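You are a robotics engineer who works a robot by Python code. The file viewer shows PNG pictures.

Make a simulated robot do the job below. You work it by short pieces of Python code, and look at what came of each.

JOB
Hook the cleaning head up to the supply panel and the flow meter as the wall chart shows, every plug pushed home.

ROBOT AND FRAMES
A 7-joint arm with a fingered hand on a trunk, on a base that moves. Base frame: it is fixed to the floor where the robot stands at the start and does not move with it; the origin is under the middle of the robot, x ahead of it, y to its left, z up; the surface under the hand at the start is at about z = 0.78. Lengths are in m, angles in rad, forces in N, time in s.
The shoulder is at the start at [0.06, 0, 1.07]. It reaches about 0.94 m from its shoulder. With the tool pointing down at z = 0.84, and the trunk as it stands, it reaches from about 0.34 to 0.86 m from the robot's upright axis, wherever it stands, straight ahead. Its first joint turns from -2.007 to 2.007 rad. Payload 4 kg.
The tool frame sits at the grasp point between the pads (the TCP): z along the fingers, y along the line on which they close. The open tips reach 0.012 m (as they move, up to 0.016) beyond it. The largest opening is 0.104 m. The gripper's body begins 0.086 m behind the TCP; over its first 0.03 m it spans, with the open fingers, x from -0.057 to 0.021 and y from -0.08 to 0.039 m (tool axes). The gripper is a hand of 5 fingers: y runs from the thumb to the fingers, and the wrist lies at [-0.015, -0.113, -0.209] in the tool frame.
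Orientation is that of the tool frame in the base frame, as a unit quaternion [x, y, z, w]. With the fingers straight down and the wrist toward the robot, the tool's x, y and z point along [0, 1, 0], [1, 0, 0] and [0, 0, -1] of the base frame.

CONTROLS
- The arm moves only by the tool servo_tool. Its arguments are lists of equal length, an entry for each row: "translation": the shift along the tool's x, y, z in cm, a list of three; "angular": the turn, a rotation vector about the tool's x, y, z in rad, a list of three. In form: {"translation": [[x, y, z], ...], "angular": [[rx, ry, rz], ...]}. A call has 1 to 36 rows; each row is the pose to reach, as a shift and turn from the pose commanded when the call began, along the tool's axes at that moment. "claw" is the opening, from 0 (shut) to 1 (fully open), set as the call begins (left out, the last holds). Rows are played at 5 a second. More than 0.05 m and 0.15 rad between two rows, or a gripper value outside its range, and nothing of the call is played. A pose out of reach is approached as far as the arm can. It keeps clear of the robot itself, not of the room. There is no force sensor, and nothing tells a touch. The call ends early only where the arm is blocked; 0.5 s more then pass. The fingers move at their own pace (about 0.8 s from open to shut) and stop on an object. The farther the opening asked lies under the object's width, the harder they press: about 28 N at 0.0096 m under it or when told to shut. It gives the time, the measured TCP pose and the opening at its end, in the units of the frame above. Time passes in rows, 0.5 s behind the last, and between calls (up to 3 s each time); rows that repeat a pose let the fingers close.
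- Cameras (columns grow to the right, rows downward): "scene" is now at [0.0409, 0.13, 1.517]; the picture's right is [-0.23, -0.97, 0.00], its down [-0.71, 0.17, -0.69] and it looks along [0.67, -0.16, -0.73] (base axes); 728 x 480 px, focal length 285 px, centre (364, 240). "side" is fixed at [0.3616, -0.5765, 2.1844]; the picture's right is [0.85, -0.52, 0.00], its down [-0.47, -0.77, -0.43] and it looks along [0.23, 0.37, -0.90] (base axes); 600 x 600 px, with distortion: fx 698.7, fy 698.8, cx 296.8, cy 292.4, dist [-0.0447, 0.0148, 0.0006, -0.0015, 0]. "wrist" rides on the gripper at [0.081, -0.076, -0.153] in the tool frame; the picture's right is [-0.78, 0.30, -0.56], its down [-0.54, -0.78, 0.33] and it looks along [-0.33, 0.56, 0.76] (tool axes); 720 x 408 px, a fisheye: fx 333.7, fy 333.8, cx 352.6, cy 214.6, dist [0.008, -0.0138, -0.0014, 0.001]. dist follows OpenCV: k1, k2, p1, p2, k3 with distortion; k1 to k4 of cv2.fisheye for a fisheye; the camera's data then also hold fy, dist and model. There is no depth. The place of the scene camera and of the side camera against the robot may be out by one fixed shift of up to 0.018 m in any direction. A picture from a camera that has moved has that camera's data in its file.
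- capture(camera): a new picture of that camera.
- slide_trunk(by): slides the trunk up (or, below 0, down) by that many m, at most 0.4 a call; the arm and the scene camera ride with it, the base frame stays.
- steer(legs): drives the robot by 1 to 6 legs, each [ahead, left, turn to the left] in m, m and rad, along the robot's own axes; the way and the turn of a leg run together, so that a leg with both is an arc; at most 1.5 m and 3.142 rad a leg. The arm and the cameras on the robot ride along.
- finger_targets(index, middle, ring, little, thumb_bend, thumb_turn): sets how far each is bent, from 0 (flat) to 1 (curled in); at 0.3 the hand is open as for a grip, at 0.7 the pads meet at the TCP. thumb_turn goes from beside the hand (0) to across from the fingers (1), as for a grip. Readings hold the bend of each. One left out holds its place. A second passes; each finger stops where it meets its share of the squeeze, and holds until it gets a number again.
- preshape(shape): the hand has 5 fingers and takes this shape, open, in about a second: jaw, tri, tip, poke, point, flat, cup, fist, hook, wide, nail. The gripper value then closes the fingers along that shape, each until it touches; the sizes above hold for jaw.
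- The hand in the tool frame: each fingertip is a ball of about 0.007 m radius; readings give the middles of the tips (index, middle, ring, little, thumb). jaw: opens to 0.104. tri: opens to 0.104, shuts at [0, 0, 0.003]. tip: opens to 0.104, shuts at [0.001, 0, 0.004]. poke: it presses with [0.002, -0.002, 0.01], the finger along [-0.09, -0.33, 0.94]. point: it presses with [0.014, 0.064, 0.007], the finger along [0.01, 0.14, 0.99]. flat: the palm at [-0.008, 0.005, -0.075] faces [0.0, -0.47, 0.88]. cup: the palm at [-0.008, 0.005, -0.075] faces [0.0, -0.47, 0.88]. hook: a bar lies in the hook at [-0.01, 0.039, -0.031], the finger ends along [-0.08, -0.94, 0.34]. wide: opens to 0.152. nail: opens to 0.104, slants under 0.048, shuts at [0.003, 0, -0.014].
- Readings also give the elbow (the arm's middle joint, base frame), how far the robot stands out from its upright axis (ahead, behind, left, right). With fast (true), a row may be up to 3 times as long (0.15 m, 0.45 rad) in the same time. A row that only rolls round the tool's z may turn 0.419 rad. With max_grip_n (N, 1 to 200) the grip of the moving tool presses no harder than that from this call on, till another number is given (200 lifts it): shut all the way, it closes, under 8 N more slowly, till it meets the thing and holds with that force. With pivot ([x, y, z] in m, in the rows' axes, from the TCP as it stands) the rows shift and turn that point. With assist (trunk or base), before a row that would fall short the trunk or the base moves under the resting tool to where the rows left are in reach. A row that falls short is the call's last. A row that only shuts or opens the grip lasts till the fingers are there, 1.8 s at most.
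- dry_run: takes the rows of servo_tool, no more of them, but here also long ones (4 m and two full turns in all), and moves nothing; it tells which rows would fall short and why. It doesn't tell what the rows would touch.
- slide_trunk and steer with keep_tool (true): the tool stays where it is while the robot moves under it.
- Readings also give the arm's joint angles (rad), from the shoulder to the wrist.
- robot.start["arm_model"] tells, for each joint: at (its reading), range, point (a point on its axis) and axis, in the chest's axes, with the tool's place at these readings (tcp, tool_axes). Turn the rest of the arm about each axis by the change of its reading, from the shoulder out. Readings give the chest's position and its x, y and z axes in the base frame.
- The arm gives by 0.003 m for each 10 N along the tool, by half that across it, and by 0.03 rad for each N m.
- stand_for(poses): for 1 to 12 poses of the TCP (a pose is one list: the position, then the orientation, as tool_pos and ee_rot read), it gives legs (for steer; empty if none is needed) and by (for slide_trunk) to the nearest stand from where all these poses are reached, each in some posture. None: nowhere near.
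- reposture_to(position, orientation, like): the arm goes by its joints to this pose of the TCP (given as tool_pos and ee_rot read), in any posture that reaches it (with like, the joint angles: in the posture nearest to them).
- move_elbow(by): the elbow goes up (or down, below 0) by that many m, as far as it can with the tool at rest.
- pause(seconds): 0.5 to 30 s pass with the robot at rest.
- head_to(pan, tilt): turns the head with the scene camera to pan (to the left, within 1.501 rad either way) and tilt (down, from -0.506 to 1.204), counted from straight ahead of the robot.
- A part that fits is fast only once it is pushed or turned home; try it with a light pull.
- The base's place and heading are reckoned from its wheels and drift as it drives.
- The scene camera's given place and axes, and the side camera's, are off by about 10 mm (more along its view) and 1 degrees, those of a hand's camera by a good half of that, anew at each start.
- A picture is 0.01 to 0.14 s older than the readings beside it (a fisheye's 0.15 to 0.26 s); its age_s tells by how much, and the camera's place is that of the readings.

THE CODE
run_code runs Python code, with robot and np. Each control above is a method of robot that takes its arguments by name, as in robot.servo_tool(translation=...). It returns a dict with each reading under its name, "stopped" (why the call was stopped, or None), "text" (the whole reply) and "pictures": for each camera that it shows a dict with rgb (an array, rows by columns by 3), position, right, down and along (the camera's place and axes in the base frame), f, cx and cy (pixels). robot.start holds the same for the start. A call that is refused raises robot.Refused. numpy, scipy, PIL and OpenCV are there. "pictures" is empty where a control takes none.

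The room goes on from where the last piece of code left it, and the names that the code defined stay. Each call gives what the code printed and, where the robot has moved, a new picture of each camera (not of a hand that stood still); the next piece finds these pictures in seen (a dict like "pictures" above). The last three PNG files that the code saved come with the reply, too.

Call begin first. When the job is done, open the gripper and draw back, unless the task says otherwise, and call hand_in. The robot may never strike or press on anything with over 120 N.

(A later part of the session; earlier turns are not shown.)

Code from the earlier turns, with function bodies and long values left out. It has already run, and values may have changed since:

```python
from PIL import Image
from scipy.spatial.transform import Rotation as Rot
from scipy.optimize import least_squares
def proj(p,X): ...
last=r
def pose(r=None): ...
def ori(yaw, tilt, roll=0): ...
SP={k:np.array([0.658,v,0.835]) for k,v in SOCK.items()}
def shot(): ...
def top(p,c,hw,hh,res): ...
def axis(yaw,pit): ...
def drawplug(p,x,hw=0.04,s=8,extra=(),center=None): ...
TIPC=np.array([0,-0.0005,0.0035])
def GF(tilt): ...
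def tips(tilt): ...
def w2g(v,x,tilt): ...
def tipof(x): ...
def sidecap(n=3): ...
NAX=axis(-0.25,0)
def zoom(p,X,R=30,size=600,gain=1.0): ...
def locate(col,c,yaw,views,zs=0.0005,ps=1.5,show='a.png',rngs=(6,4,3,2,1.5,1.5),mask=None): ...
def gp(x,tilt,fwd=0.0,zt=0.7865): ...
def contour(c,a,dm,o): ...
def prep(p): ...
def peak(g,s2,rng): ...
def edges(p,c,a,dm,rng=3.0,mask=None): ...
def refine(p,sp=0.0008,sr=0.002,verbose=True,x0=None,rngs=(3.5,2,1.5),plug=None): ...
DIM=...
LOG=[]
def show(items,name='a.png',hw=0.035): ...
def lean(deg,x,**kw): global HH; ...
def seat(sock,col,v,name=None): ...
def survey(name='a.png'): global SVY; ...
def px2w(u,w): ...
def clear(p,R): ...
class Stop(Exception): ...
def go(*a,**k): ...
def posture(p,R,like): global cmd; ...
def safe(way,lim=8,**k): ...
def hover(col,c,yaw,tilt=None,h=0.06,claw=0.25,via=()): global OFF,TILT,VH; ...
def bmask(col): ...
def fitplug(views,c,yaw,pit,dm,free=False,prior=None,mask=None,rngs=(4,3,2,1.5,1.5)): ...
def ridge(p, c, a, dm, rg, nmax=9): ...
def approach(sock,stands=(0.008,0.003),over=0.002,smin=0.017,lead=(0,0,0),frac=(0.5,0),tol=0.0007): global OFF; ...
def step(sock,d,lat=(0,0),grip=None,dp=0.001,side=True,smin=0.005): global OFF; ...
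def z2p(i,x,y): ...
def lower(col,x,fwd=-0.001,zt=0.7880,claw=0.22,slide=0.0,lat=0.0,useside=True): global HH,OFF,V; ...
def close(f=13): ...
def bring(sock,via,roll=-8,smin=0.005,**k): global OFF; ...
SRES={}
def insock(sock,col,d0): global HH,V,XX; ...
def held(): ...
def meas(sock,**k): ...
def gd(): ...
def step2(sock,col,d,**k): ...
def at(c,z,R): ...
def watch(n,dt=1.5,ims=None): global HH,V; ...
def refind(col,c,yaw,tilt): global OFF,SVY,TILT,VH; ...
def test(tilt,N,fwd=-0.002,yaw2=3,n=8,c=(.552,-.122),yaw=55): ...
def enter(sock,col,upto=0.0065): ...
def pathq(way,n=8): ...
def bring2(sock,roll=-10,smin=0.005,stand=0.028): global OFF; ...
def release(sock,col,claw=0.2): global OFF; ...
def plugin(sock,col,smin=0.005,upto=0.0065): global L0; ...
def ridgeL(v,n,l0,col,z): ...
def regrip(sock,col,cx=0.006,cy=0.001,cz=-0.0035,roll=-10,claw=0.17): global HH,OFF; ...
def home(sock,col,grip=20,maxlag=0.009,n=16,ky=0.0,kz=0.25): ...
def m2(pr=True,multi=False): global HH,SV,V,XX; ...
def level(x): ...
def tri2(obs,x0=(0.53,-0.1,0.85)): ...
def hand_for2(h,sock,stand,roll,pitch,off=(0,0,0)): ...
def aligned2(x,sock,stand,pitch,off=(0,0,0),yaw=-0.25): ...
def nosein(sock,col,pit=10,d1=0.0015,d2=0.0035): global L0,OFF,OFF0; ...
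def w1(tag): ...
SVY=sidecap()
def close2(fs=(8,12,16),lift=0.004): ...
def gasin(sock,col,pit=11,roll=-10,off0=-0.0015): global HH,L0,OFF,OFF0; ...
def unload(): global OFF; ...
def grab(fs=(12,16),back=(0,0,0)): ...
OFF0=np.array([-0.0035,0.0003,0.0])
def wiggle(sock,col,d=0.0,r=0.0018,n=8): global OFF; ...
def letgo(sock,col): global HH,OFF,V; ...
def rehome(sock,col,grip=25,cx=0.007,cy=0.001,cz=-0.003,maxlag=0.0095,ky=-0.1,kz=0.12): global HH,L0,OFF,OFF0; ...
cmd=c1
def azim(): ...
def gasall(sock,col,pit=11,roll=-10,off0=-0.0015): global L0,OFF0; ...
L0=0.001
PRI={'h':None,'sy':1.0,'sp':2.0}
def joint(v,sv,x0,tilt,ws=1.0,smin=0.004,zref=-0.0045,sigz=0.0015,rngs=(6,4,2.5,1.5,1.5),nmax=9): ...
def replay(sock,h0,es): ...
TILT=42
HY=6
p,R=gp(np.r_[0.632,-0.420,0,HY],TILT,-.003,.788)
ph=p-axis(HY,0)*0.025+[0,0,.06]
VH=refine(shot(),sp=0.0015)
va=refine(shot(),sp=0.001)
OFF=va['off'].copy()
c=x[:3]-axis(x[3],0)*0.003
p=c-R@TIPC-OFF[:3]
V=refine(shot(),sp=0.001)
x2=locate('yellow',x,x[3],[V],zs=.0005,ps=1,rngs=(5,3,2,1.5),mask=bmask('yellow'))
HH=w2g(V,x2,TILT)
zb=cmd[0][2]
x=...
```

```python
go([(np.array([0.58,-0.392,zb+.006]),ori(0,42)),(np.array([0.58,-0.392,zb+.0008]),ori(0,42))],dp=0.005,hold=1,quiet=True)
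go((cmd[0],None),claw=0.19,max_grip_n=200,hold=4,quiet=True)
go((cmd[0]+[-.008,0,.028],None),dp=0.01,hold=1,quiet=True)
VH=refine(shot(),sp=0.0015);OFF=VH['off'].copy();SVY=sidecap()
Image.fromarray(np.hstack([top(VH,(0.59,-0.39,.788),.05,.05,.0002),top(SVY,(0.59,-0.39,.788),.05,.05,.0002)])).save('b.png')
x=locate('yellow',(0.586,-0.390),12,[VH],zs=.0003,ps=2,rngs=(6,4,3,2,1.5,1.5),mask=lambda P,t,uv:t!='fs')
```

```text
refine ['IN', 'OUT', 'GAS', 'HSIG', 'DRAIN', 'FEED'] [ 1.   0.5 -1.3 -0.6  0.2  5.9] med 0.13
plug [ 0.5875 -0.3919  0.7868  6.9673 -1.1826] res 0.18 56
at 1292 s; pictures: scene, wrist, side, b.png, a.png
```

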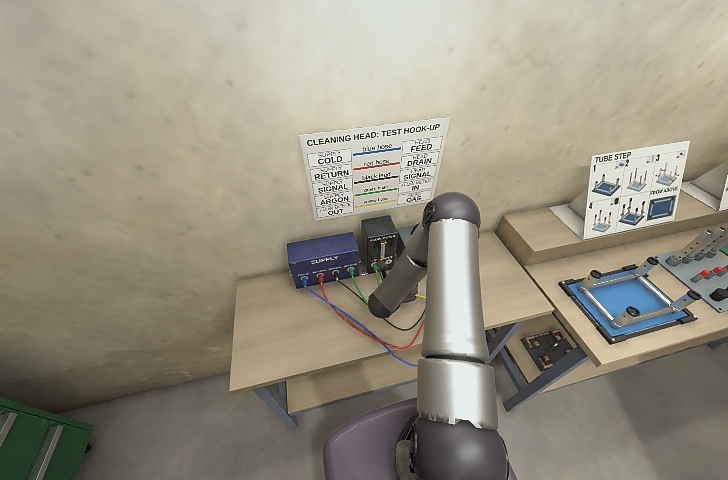

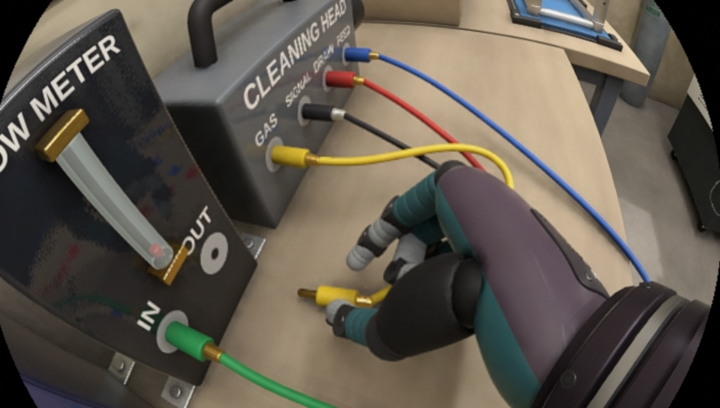

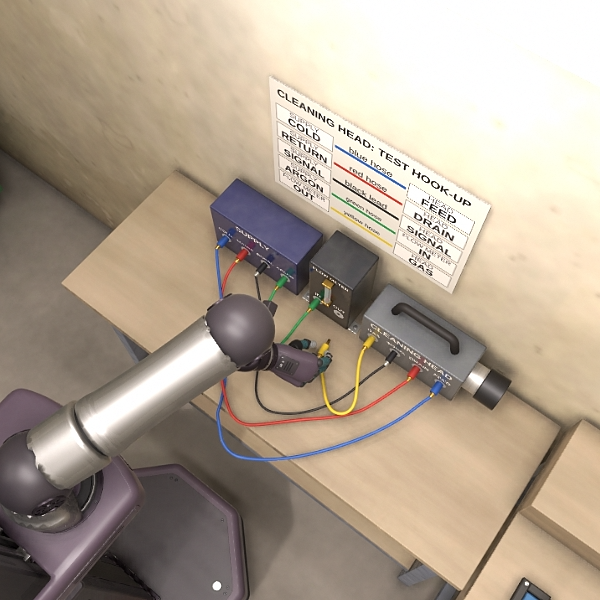

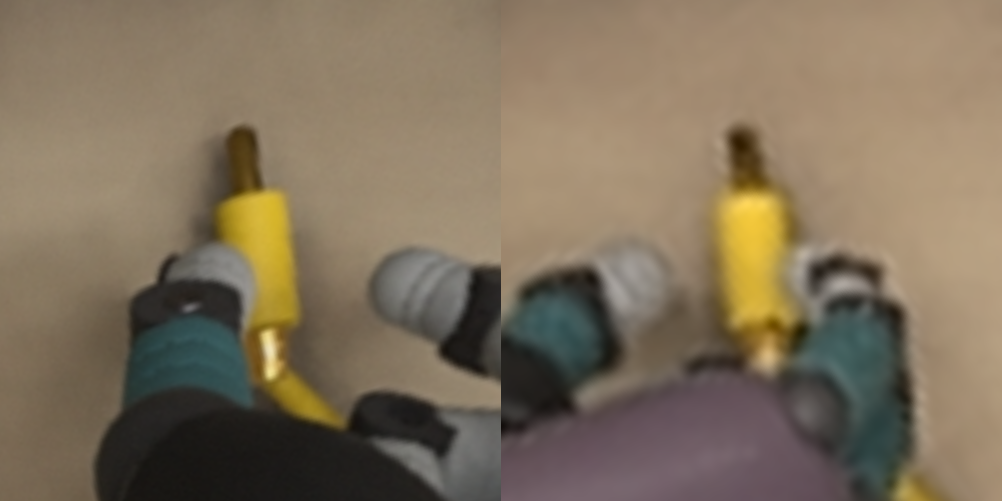

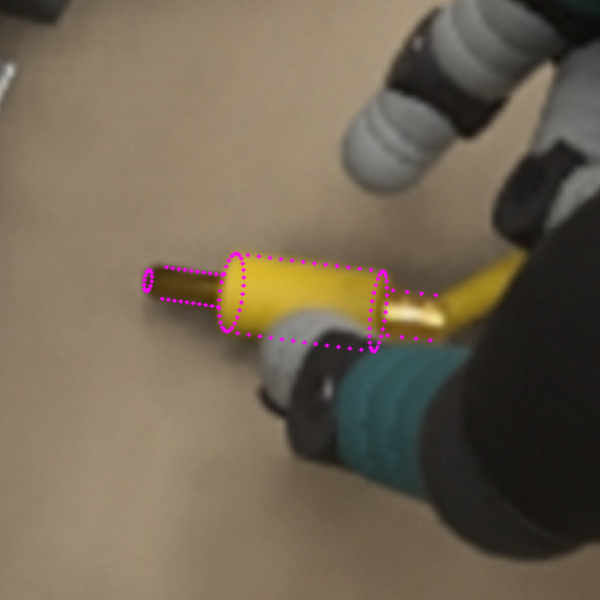

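```python
x=locate('yellow',x,x[3],[VH,SVY],zs=.001,ps=2,rngs=(4,3,2,1.5,1.5),mask=lambda P,t,uv:t!='fs')
x=lower('yellow',x,fwd=-0.003,zt=0.7878,claw=0.17)
print(cmd[0],pose()[0])
Image.fromarray(np.hstack([zoom(V,V['ep']+[0,0,-.003],70,600,gain=1.1),zoom(sidecap(),V['ep'],35,600)])).save('a.png')
def gmeas(sock,first=False,**k):
    global OFF
    h=HH.copy();PRI.update(h=h,sy=1.5 if first else 0.8,sp=3 if first else 1.5)
    try: x=meas(sock,smin=0.005,**k)
    finally: PRI.update(h=None,sy=1,sp=2)
    OFF=V['off'].copy();print(last['clock'],gd())
    d=np.abs(HH[:5]-h[:5]);lim=np.array([.003,.004,.004,5,7]) if first else np.array([.0015,.0015,.0025,2.5,4])
    if (d>lim).any(): raise Stop('fit jumped %s'%d)
    return x
def gasin(sock,col,pit=11,roll=-10,off0=-0.0015):
    global OFF,OFF0,L0,HH
    OFF=np.zeros(6);OFF[0]=off0;OFF[2]=-0.0005
    HH[1:5]=(0.0006,-.004,0,-1.5)
    p,R=hand_for2(HH,sock,0.012,roll,pit)
    pm=(cmd[0]+p)/2;pm[0]=min(cmd[0][0],p[0]-.004);pm[2]=0.82
    Rm=Rot.from_rotvec(Rot.from_matrix(R@cmd[1].T).as_rotvec()*.6).as_matrix()@cmd[1]
    safe([(pm,Rm),(p-OFF[:3],R)],dp=0.014,da=0.1,hold=1,quiet=True,lim=3);tips(TILT)
    x=gmeas(sock,True,sp=0.0015)
    safe(aligned2(x,sock,0.0045,pit-1),lim=5,dp=0.006,hold=1,quiet=True);x=gmeas(sock)
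    for i in range(2):
        e=tipof(x)-SP[sock]
        if np.hypot(e[1],e[2])<0.0009: break
        go(aligned2(x,sock,0.0045,x[4],yaw=x[3]),hold=1,quiet=True);x=gmeas(sock)
    e=tipof(x)-SP[sock]
    if np.hypot(e[1],e[2])>0.0013 or abs(x[3])>3 or abs(x[4]-pit)>5: print('not settled');return False
    OFF0=OFF[:3].copy();L0=OFF[0];pt=x[4]
    way=[aligned2(x,sock,0.0005,pt,yaw=x[3]),aligned2(x,sock,-0.0015,pt*0.8,yaw=x[3]),aligned2(x,sock,-0.0025,pt*0.35),aligned2(x,sock,-0.0035,0),aligned2(x,sock,-0.007,0,off=(0,.0005,0))]
    safe(way,lim=5,dp=0.002,da=0.05,hold=0,quiet=True);tips(TILT)
    if not held(): print('lost');return False
    x=insock(sock,col,0.005);d=(tipof(x)-SP[sock])[0]
    print(last['clock'],'depth %.1f'%(d*1000),'c-axis',((x[:3]-SP[sock])[1:]*1000).round(1),'ang',x[3:5].round(1),'lag',((V['off'][:3]-OFF0)*1000).round(1),'grip c',(HH[:3]*1000).round(1),HH[3:5].round(1))
    return d>0.003
```

```text
plug [ 0.587  -0.3912  0.7882  6.4974 -1.6815] res 0.18 114
refine ['IN', 'OUT', 'GAS', 'HSIG', 'DRAIN', 'FEED'] [ 1.3  0.8 -1.2  0.8  0.2  4.3] med 0.12
tips [[2.9, -15.9, -2.8], [1.6, 17.4, -2.4]] gap 0.0177 [0.62, 0.93, 0.95, 0.96, 0.64, 1.0]
plug [ 0.5866 -0.3913  0.7886  6.5012 -1.6842] res 0.19 121
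at [ 0.5812 -0.3919  0.7933] err mm [1.2 1.3 1.7] deg [-0.07  0.09  0.18] gap 0.018 q [0.377, 1.365, 0.302, 1.761, 0.579, -1.056, 0.656]
refine ['IN', 'OUT', 'GAS', 'HSIG', 'DRAIN', 'FEED'] [ 1.3  0.7  0.2  1.  -0.3  3.9] med 0.13
tips [[2.9, -15.9, -2.8], [3.0, 16.6, -1.4]] gap 0.0179 [0.62, 0.93, 0.95, 0.96, 0.63, 1.0]
plug [ 0.5871 -0.3919  0.787   7.2642 -0.4438] res 0.28 62
in grip frame [ 5.8 -0.1 -4.9] [ 0.5 -0.5] tcp [ 0.5813 -0.3925  0.7919]
[ 0.58   -0.3932  0.7916] [ 0.581  -0.3918  0.7931]
at 1295 s; pictures: scene, wrist, side, a.png
```

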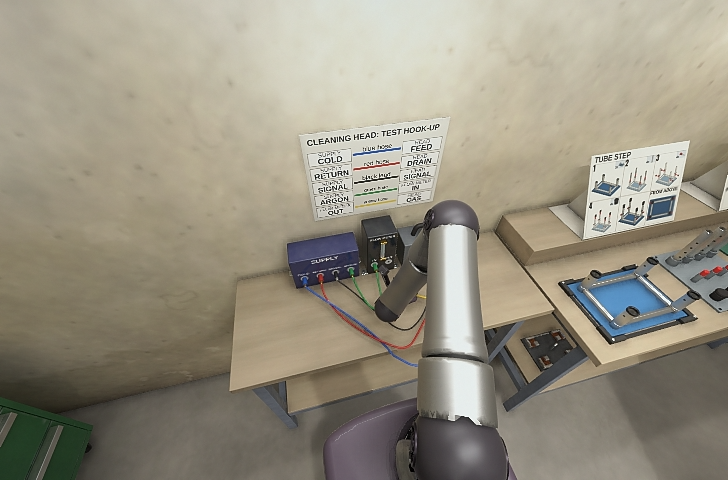

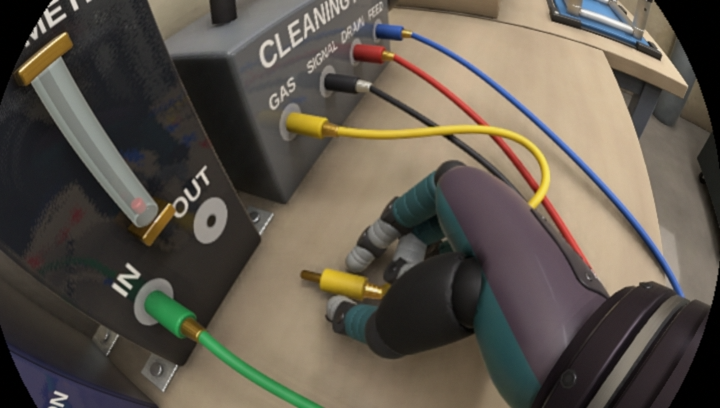

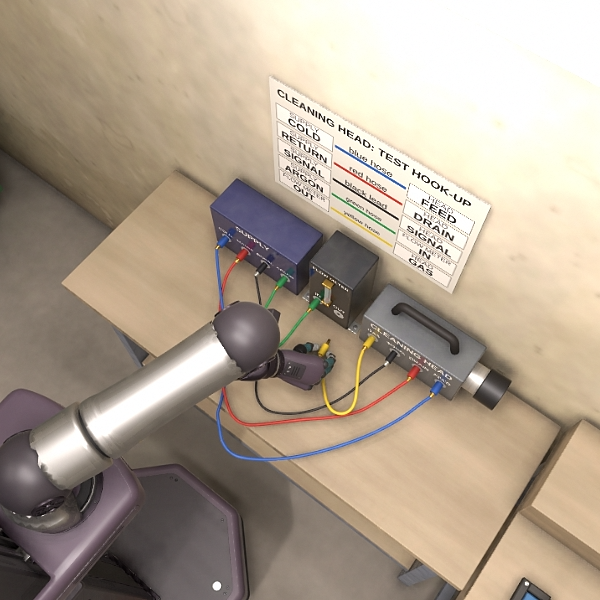

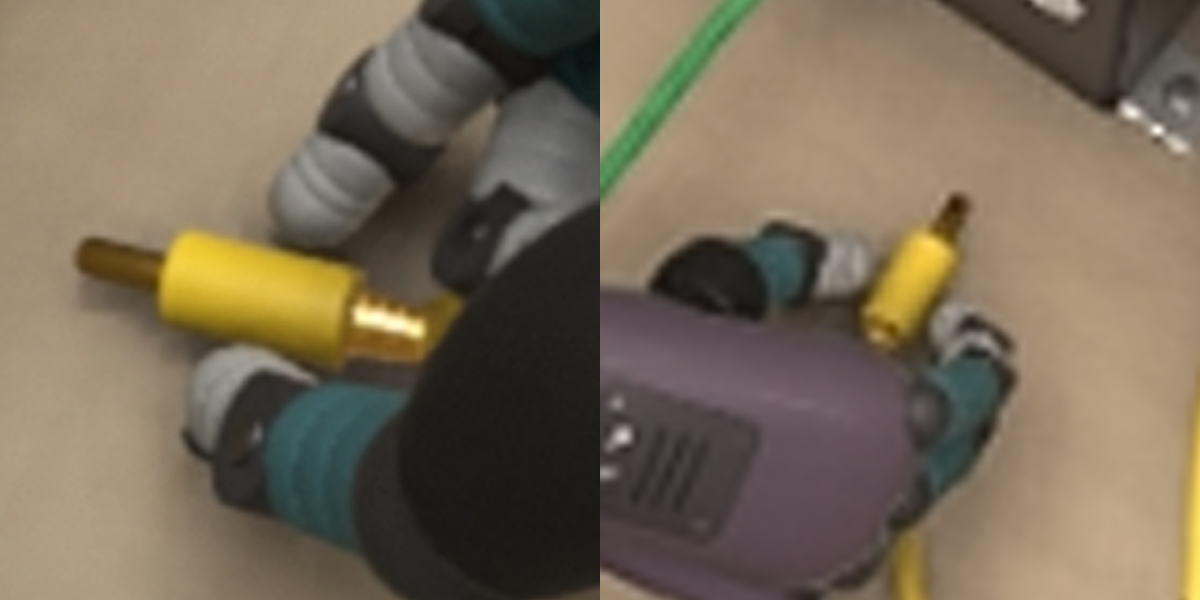

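```python
n0=len(LOG);sock,col='OUT','yellow'
go((cmd[0]+[0,0,.0003],None),quiet=True,hold=0)
try:
    ok=grab() and gasin(sock,col,pit=4,off0=0.001)
    if ok:
        for i in range(2):
            if (tipof(XX)-SP[sock])[0]>0.006: break
            cy=(XX[:3]-SP[sock])[1]
            step2(sock,col,0.002,lat=(-np.clip(cy,-.0012,.0012),0.0003),dp=0.002)
except Stop as e: print('STOP',e)
show([e for e in LOG[n0:] if e[2] is not None][-2:],hw=.028)
Image.fromarray(np.hstack([drawplug(V,XX,hw=.04),zoom(sidecap(),SP[sock],22)])).save('b.png')
```

```text
tips [[3.3, -10.7, -3.1], [2.0, 13.2, -2.4]] gap 0.0099 [0.66, 0.99, 1.0, 1.0, 0.66, 1.0]
tips [[3.3, -10.7, -3.1], [2.6, 11.9, -2.0]] gap 0.0086 [0.66, 1.0, 1.0, 1.0, 0.67, 1.0]
tips [[3.3, -10.7, -3.1], [2.6, 11.9, -2.0]] gap 0.0082 [0.66, 1.0, 1.0, 1.0, 0.67, 1.0]
refine ['IN', 'OUT', 'GAS', 'HSIG', 'DRAIN', 'FEED'] [ 1.1  0.1 -1.1  5.6  0.4 -1.6] med 0.18
wrist:c(grip) [ 5.8  1.5 -3.5] yaw,pit(grip) [ 0.1 -3.1] | W yaw,pit [-0.6  2.4] tip-sock [-11.9   1.   -1. ]
both: c(grip) [ 5.6  1.8 -2.8] yaw,pit(grip) [-0.1 -3.4] | W yaw,pit [-0.7  2.1] tip-sock [-12.2   1.3  -0.6]
1301.8 22.6
refine ['IN', 'OUT', 'GAS', 'HSIG', 'DRAIN', 'FEED'] [ 0.   1.1 -0.9  3.9  0.6  0.4] med 0.14
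wrist:c(grip) [ 5.7  1.6 -3.2] yaw,pit(grip) [-0.1 -3.2] | W yaw,pit [-0.2  3.2] tip-sock [-5.4  0.7  0. ]
both: c(grip) [ 5.9  1.4 -3.7] yaw,pit(grip) [-0.1 -3.4] | W yaw,pit [-0.1  3. ] tip-sock [-5.1  0.5 -0.4]
1302.5 22.6
tips [[4.7, -9.2, -1.2], [1.3, 10.6, -1.0]] gap 0.0078 [0.68, 1.0, 1.0, 1.0, 0.67, 1.0]
1305.0 depth 4.7 c-axis [-0.4  0.1] ang [0.6 0.1] lag [-1.  -1.3  0.9] grip c [ 4.5  1.9 -4.3] [ 0.6 -3.1]
depth 7.6 c-axis [ 2.2 -0.2] ang [-6.6  0.7] lag [0.5 0.7 2.5] grip c [ 4.   3.6 -7.1] tips [[5.4, -4.7, 1.3], [2.9, 5.5, 0.3]]
STOP plug lost
at 1306 s; pictures: scene, wrist, side, a.png, b.png
```

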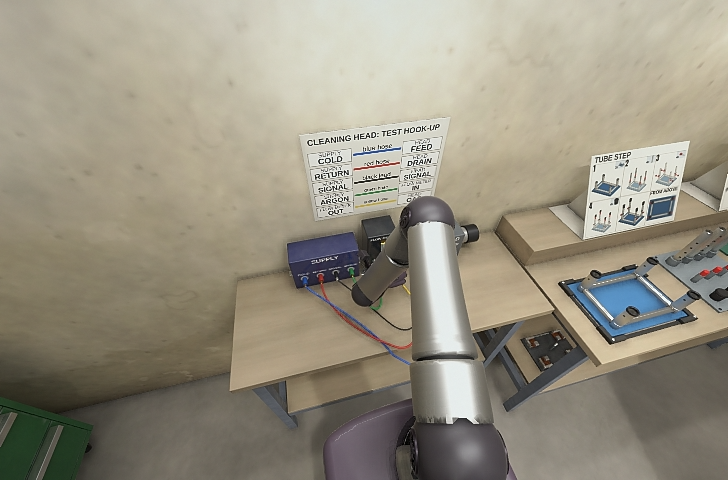

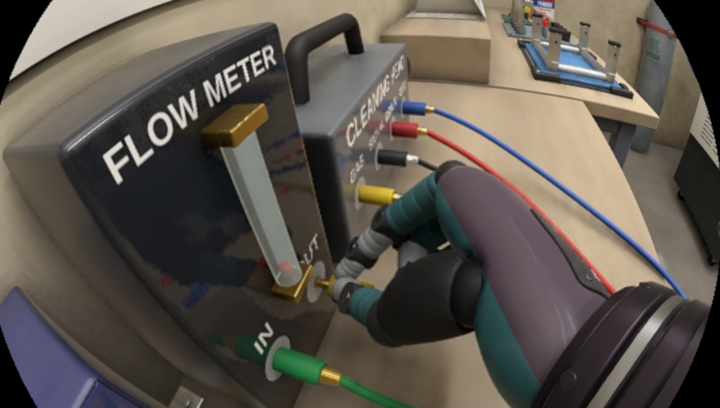

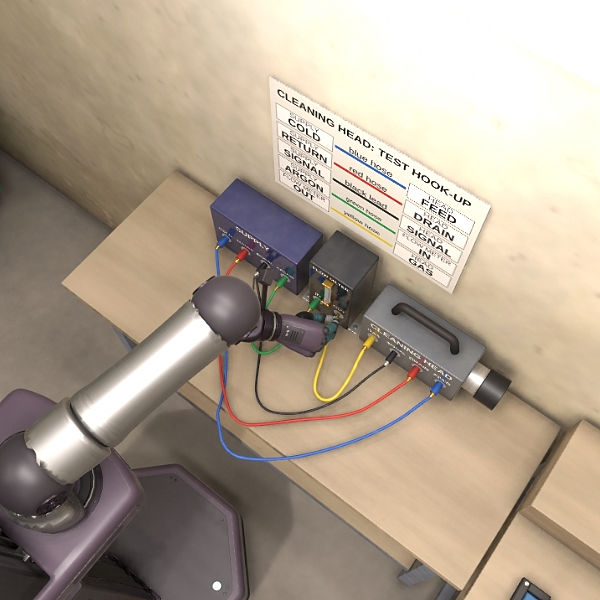

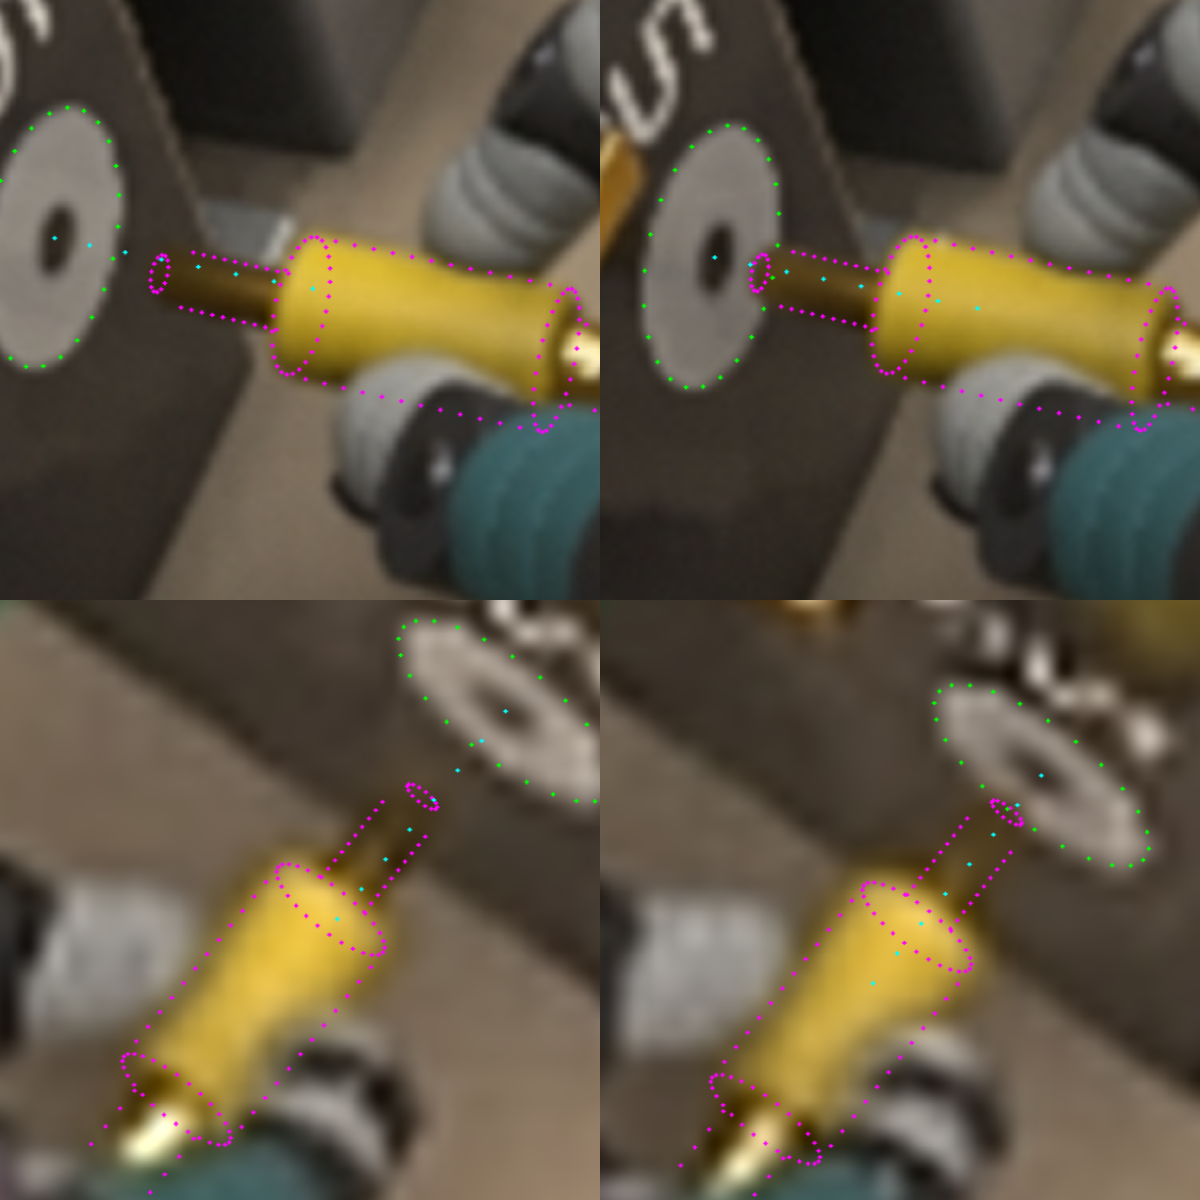

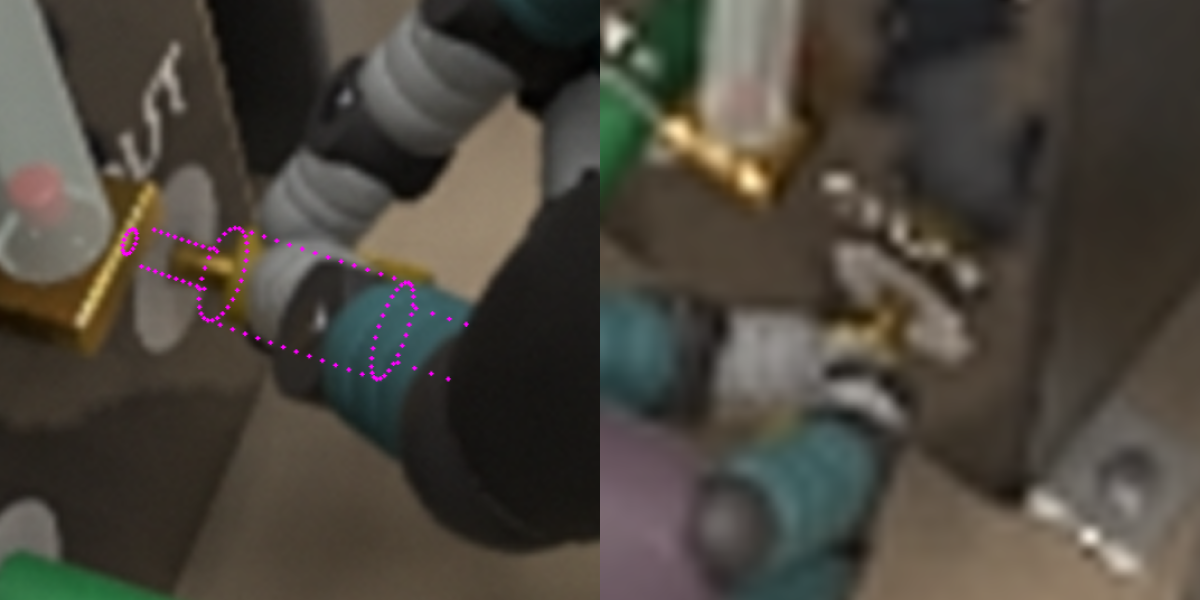

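```python
go((cmd[0]+[0,0,.003],None),quiet=True,hold=0)
go((cmd[0],None),claw=0.18,max_grip_n=200,hold=3,quiet=True)
OFF=np.r_[pose()[0]-cmd[0],0,0,0];print(OFF)
V=refine(shot(),sp=.002);OFF=V['off'].copy()
HH=w2g(V,np.r_[SP[sock]+NAX*(0.0047-0.0275),-.25,0,DIM[col]],TILT);print(HH[:5])
x=insock(sock,col,.0047);print('depth %.1f'%((tipof(x)-SP[sock])[0]*1000),'c-axis',((x[:3]-SP[sock])[1:]*1000).round(1),'ang',x[3:5].round(1),HH[:5])
Image.fromarray(np.hstack([drawplug(V,XX,hw=.04),zoom(sidecap(),SP[sock],22)])).save('b.png')
```

```text
[ 0.0012 -0.0001  0.0003  0.      0.      0.    ]
refine ['IN', 'OUT', 'GAS', 'HSIG', 'DRAIN', 'FEED'] [ 1.5  0.3 -0.8  0.5 -0.   2.6] med 0.24
[-0.0001  0.0018 -0.0066 -0.1992 -3.4214]
depth 5.3 c-axis [ 0.  -0.4] ang [-0.7  1.3] [ 0.0007  0.0017 -0.0074 -0.909  -2.2029]
at 1309 s; pictures: scene, wrist, side, b.png
```

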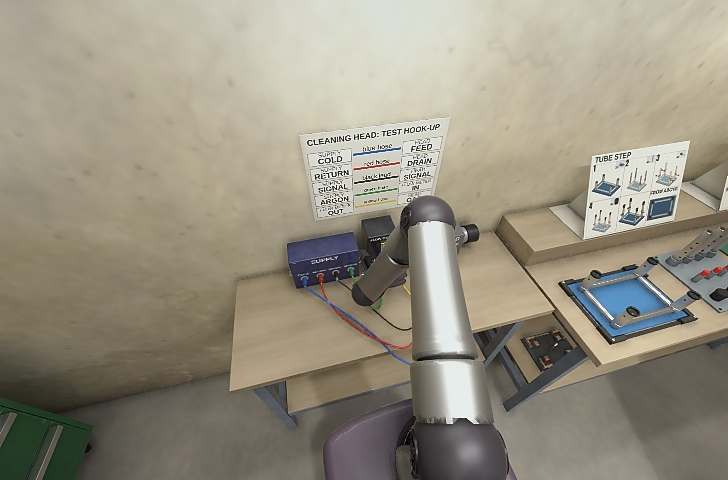

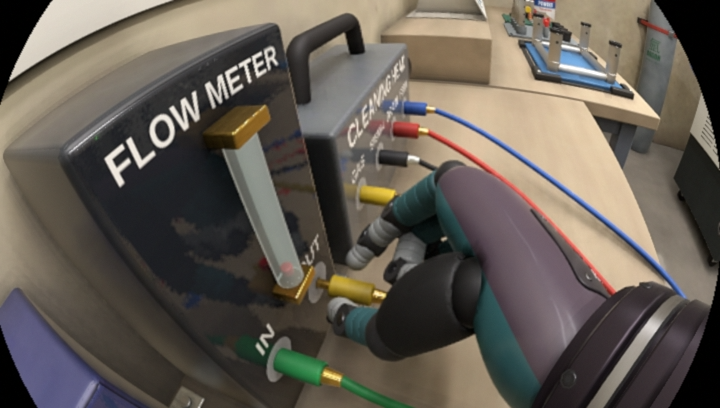

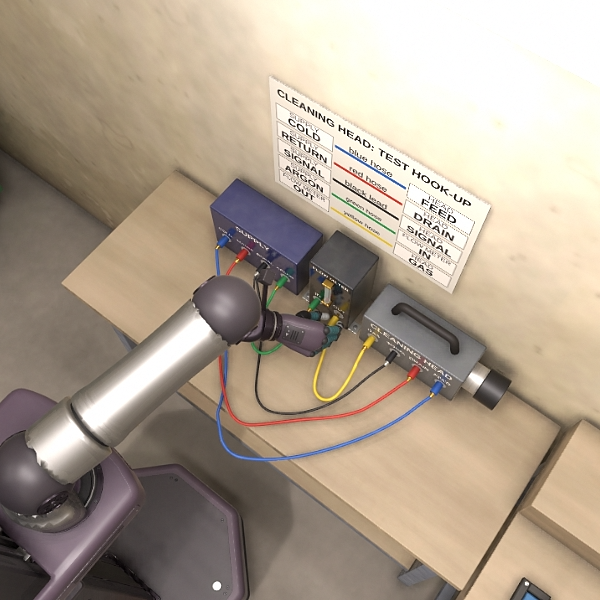

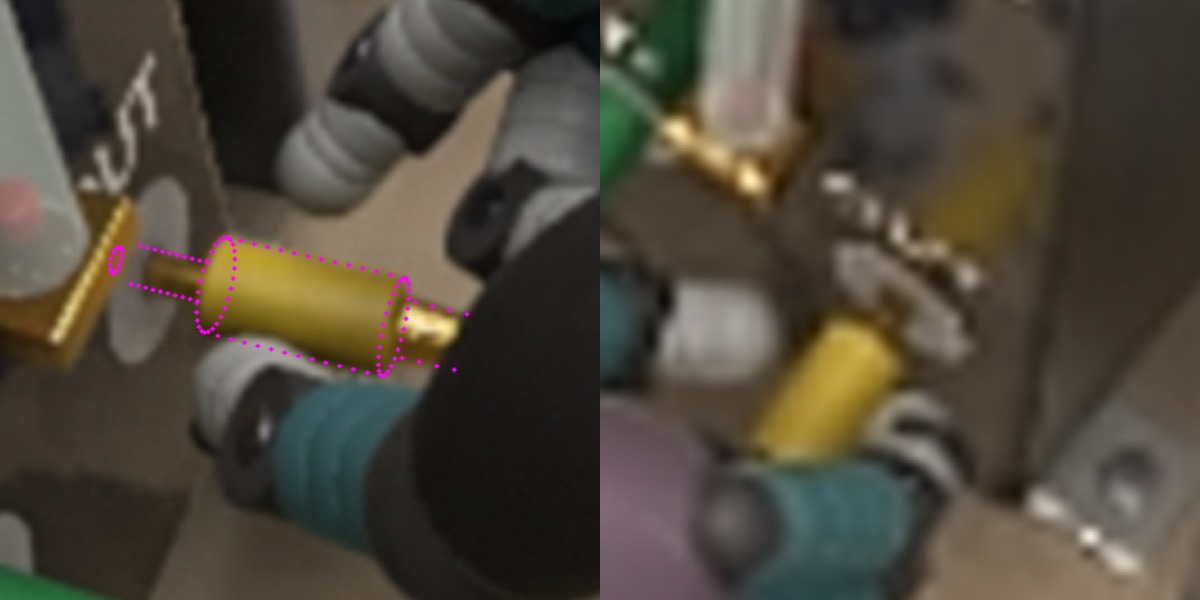

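```python
TILT=45;HH=w2g(V,XX,TILT)
def rehome(sock,col,grip=25,cx=0.007,cy=0.001,cz=-0.0025,maxlag=0.0095,ky=-0.1,kz=0.12):
    global OFF0,L0,OFF,HH
    x=regrip(sock,col,cx=cx,cy=cy,cz=cz)
    e=HH[:3]-np.array([cx,cy,cz])
    if np.abs(e).max()>0.004: print('odd');return False
    if np.abs(e).max()>0.0007:
        M=cmd[1]@GF(TILT).T;go((cmd[0]+M@e,None),hold=1,quiet=True);HH[:3]-=e
        x=insock(sock,col,(tipof(x)-SP[sock])[0]);OFF=V['off'].copy();print('grip c',(HH[:3]*1000).round(1),HH[3:5].round(1),'off',(OFF*1000).round(1))
    OFF0=OFF[:3].copy();L0=OFF0[0]
    go((cmd[0],None),claw=0.0,max_grip_n=8,hold=3,quiet=True);tips(TILT)
    ok=home(sock,col,grip=grip,maxlag=maxlag,ky=ky,kz=kz);print(ok,gd(),last['clock'])
    return ok
try: ok=rehome(sock,col)
except Stop as e: print('STOP',e)
Image.fromarray(np.hstack([drawplug(V,XX,hw=.04),zoom(sidecap(),SP[sock],22)])).save('b.png')
```

```text
open: depth 5.2 grip c [ 6.4  1.4 -3.4] off [1.9 0.2 0.3 4.5 0.1 6. ]
tips [[3.0, -16.3, -3.2], [2.2, 16.6, -2.8]] gap 0.0195 [0.63, 0.93, 0.95, 0.96, 0.63, 1.0]
grip c [ 7.5  0.5 -3. ] [-1.2  0.3] off [1.4 0.7 0.7 4.6 0.2 6.1]
tips [[4.0, -10.9, -2.1], [1.8, 11.8, -1.1]] gap 0.012 [0.67, 0.99, 1.0, 1.0, 0.66, 1.0]
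depth 4.8 c-axis [ 0.8 -0.4] ang [-2.7  1.2] lag [-0.7  0.6  0.7] grip c [ 7.3  1.4 -2.5] tips [[2.4, -10.2, -1.0], [1.6, 10.2, -1.1]]
depth 4.8 c-axis [ 0.8 -0.5] ang [-2.7  1.5] lag [-1.8  0.5  0.1] grip c [ 6.3  1.3 -1.7] tips [[3.7, -11.7, -2.3], [1.3, 10.3, -0.7]]
depth 4.8 c-axis [ 0.9 -0.5] ang [-2.8  1.4] lag [-3.3  0.6  0.8] grip c [ 5.8  1.3 -1.7] tips [[3.7, -11.7, -2.3], [1.5, 10.0, -2.1]]
depth 4.8 c-axis [ 1.  -0.5] ang [-2.9  1.4] lag [-5.   0.2  0.9] grip c [ 5.6  1.3 -1.3] tips [[3.7, -11.7, -2.3], [1.5, 10.0, -2.1]]
depth 4.9 c-axis [ 1.1 -0.5] ang [-3.   1.4] lag [-6.2  0.3  1.5] grip c [ 4.9  1.3 -1.6] tips [[3.7, -11.7, -2.3], [0.6, 10.8, -1.6]]
depth 5.0 c-axis [ 1.  -0.6] ang [-2.8  1.5] lag [-7.4  0.1  2. ] grip c [ 4.1  1.2 -2. ] tips [[3.7, -11.7, -2.3], [0.6, 10.8, -1.6]]
depth 5.0 c-axis [ 1.  -0.6] ang [-2.8  1.5] lag [-8.   0.1  2.2] grip c [ 2.8  1.  -2.4] tips [[3.7, -11.7, -2.3], [-0.7, 9.8, -3.0]]
depth 5.4 c-axis [ 0.7 -0.8] ang [-1.9  1.8] lag [-8.8  0.1  2.6] grip c [ 2.   0.6 -3.3] tips [[3.7, -11.7, -2.3], [-1.1, 9.3, -2.1]]
lag/slip limit
False 21.6 1321.4
at 1321 s; pictures: scene, wrist, side, b.png
```

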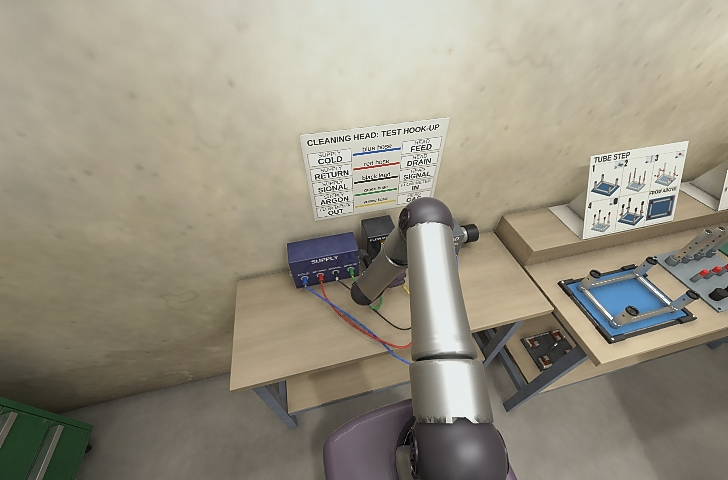

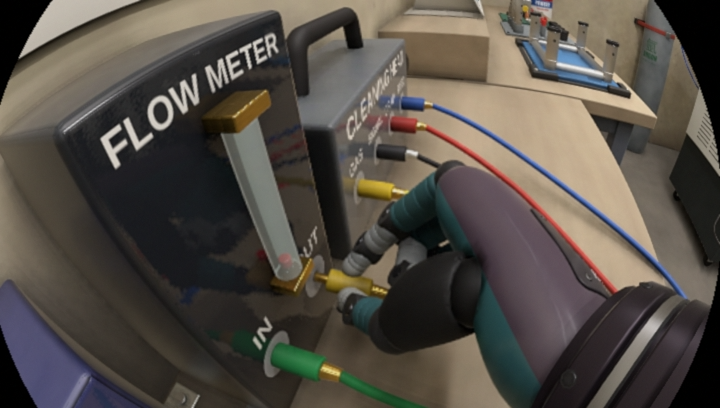

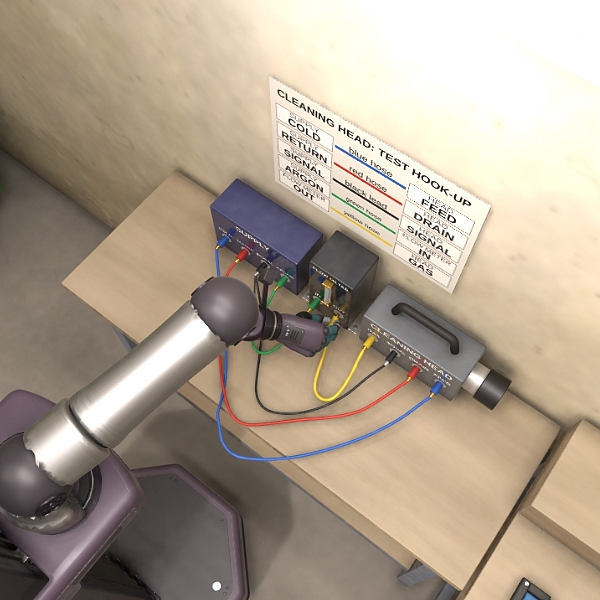

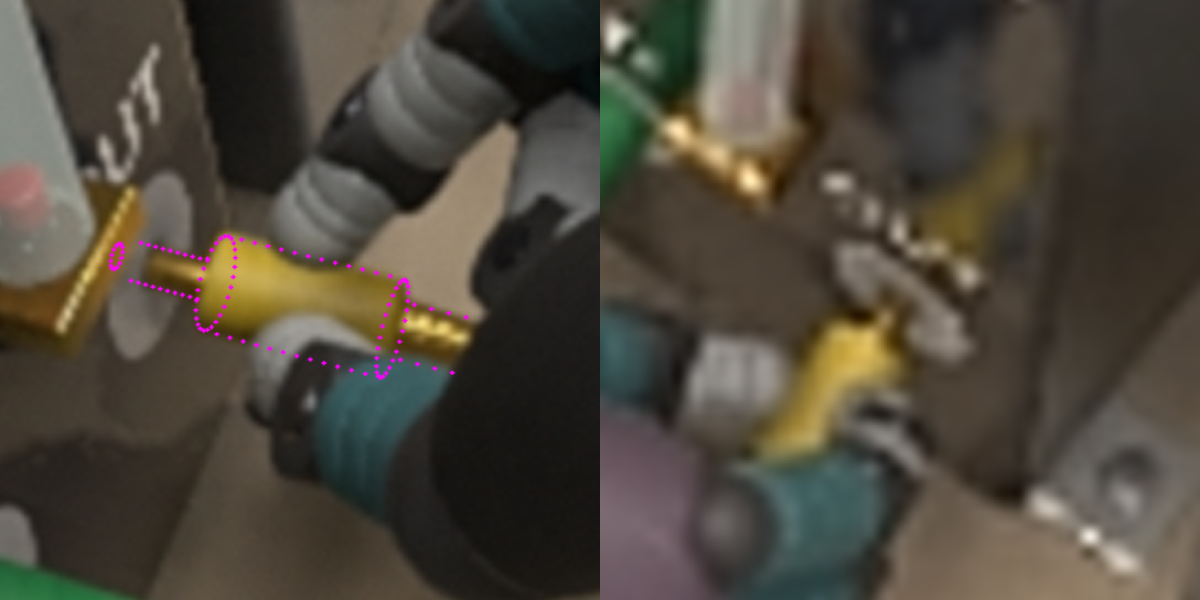

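```python
def both(sock,col):
    global XX,SV
    SV=sidecap(2);SV['cx']-=SRES[sock][0];SV['cy']-=SRES[sock][1]
    M=(V['eR']@GF(TILT).T).T;c=XX[:3]
    def prior(z):
        a=axis(z[3],z[4]);m=z[:3]+a*(SP[sock][0]-z[0])/a[0]-SP[sock]
        return np.r_[m[1:]/.0003,(z[3]+.25)/5,z[4]/5]*.4
    x=XX.copy()
    for rg in (2.5,1.5,1.5):
        a=axis(x[3],x[4])
        E=[(V,edges(V,x[:3],a,x[5:],rg,lambda P,t,uv:np.isin(t,('bs','bf','br'))&(P[:,0]<SP[sock][0]-.0008)&~(np.isin(t,('bs','br'))&(((P-c)@M.T)[:,1]>0)&((P-c)@NAX<0.0105)))),
           (SV,edges(SV,x[:3],a,x[5:],1.0,lambda P,t,uv:(t=='bs')&((P-c)@NAX>0.003)))]
        f=lambda y:np.concatenate([((proj(p,contour(y[:3],axis(y[3],y[4]),x[5:],p['position'])[0][i])-t)*n).sum(1) for p,(i,t,n) in E]+[prior(y)])
        x[:5]=least_squares(f,x[:5],x_scale=[1e-3]*3+[2,2],loss='soft_l1',f_scale=.4).x
    print('both: depth %.1f'%((tipof(x)-SP[sock])[0]*1000),'c-axis',((x[:3]-SP[sock])[1:]*1000).round(1),'ang',x[3:5].round(1))
    return x
x=step2(sock,col,-0.004,dp=0.003);xb=both(sock,col)
x=step2(sock,col,0.0,lat=(-0.0008,0.002),dp=0.003);xb=both(sock,col)
Image.fromarray(np.hstack([drawplug(V,xb,hw=.04),drawplug(SV,xb,hw=.04)])).save('b.png')
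```

```text
depth 5.3 c-axis [ 0.9 -0.5] ang [-2.4  1.2] lag [-4.5  0.3  3.1] grip c [ 1.6  0.6 -3.4] tips [[4.7, -11.4, -1.8], [-1.1, 9.3, -2.1]]
both: depth 5.9 c-axis [-0.3 -2.2] ang [0.4 5.7]
depth 5.4 c-axis [ 0.8 -0.7] ang [-2.1  1.6] lag [-4.2  1.1  1.3] grip c [ 1.4  0.5 -3.9] tips [[3.2, -11.2, -1.5], [0.6, 11.1, -2.6]]
both: depth 5.9 c-axis [-0.1 -2.1] ang [0.4 5.4]
at 1323 s; pictures: scene, wrist, side, b.png
```

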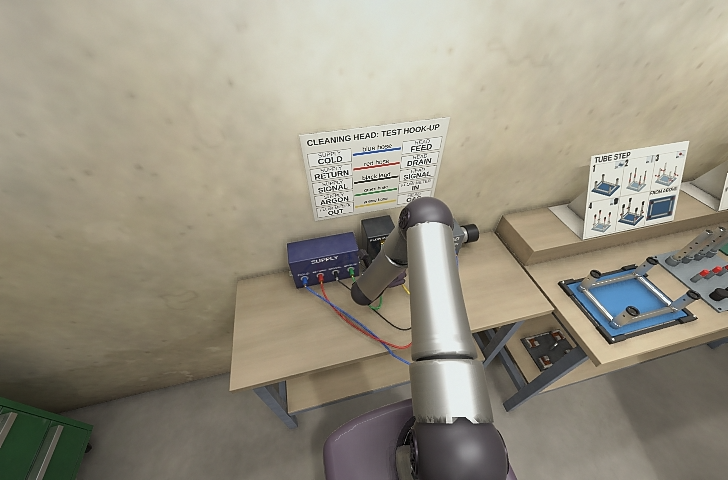

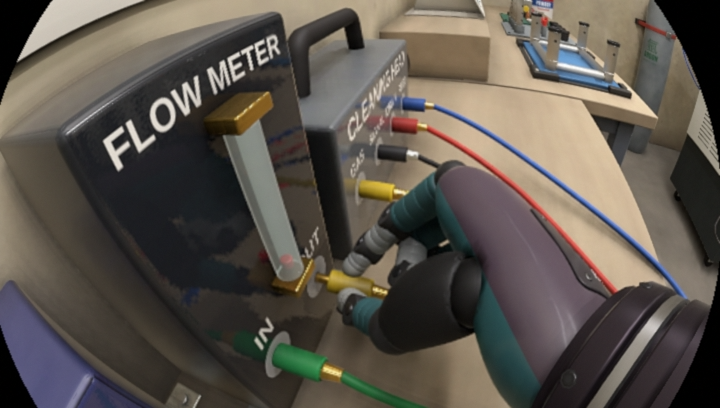

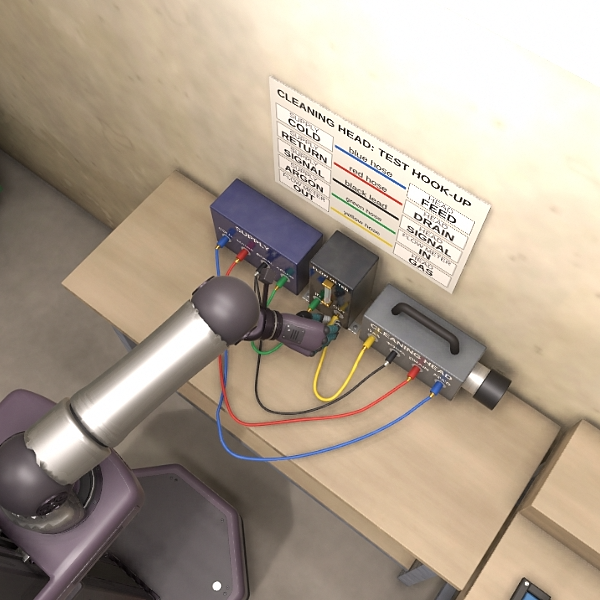

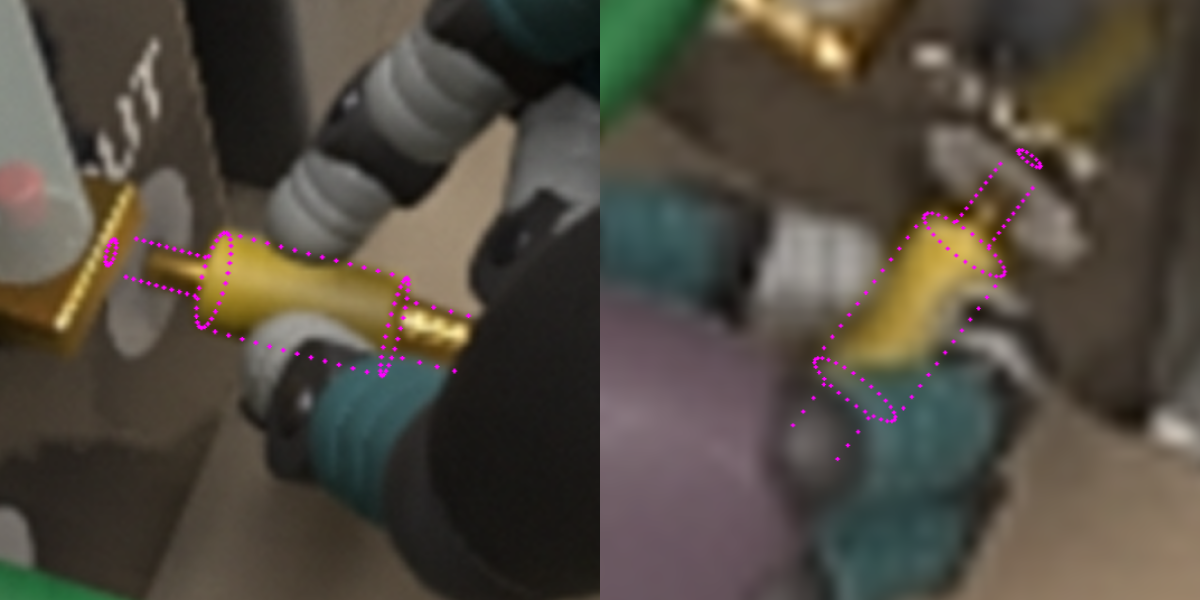

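```python
try:
    for i in range(3):
        x=step2(sock,col,0.0,lat=(0.0003,0.0016),dp=0.003);xb=both(sock,col)
        if (tipof(x)-SP[sock])[0]>0.0075 or xb[4]<1.5: break
except Stop as e: print('STOP',e)
Image.fromarray(np.hstack([drawplug(V,xb,hw=.04),drawplug(SV,xb,hw=.04)])).save('b.png')
```

```text
depth 5.6 c-axis [ 0.9 -0.5] ang [-2.2  1. ] lag [-1.7  0.4  0.4] grip c [-0.9  1.1 -4.2] tips [[3.2, -11.2, -1.5], [0.6, 11.1, -2.6]]
both: depth 6.0 c-axis [ 0.1 -1.7] ang [0.4 4.3]
depth 5.6 c-axis [ 0.8 -0.6] ang [-1.9  1.3] lag [-0.8  0.4 -0.8] grip c [-1.8  0.9 -4.8] tips [[3.2, -11.2, -1.5], [0.6, 11.1, -2.6]]
both: depth 6.2 c-axis [-0.4 -2.4] ang [1.7 5.5]
depth 5.6 c-axis [ 0.9 -0.1] ang [-2.4  0.4] lag [-0.2  0.6 -0.9] grip c [-2.4  0.6 -6. ] tips [[3.2, -11.2, -1.5], [0.0, 10.0, -2.8]]
both: depth 6.3 c-axis [-0.2 -1.7] ang [0.6 4.5]
at 1325 s; pictures: scene, wrist, side, b.png
```

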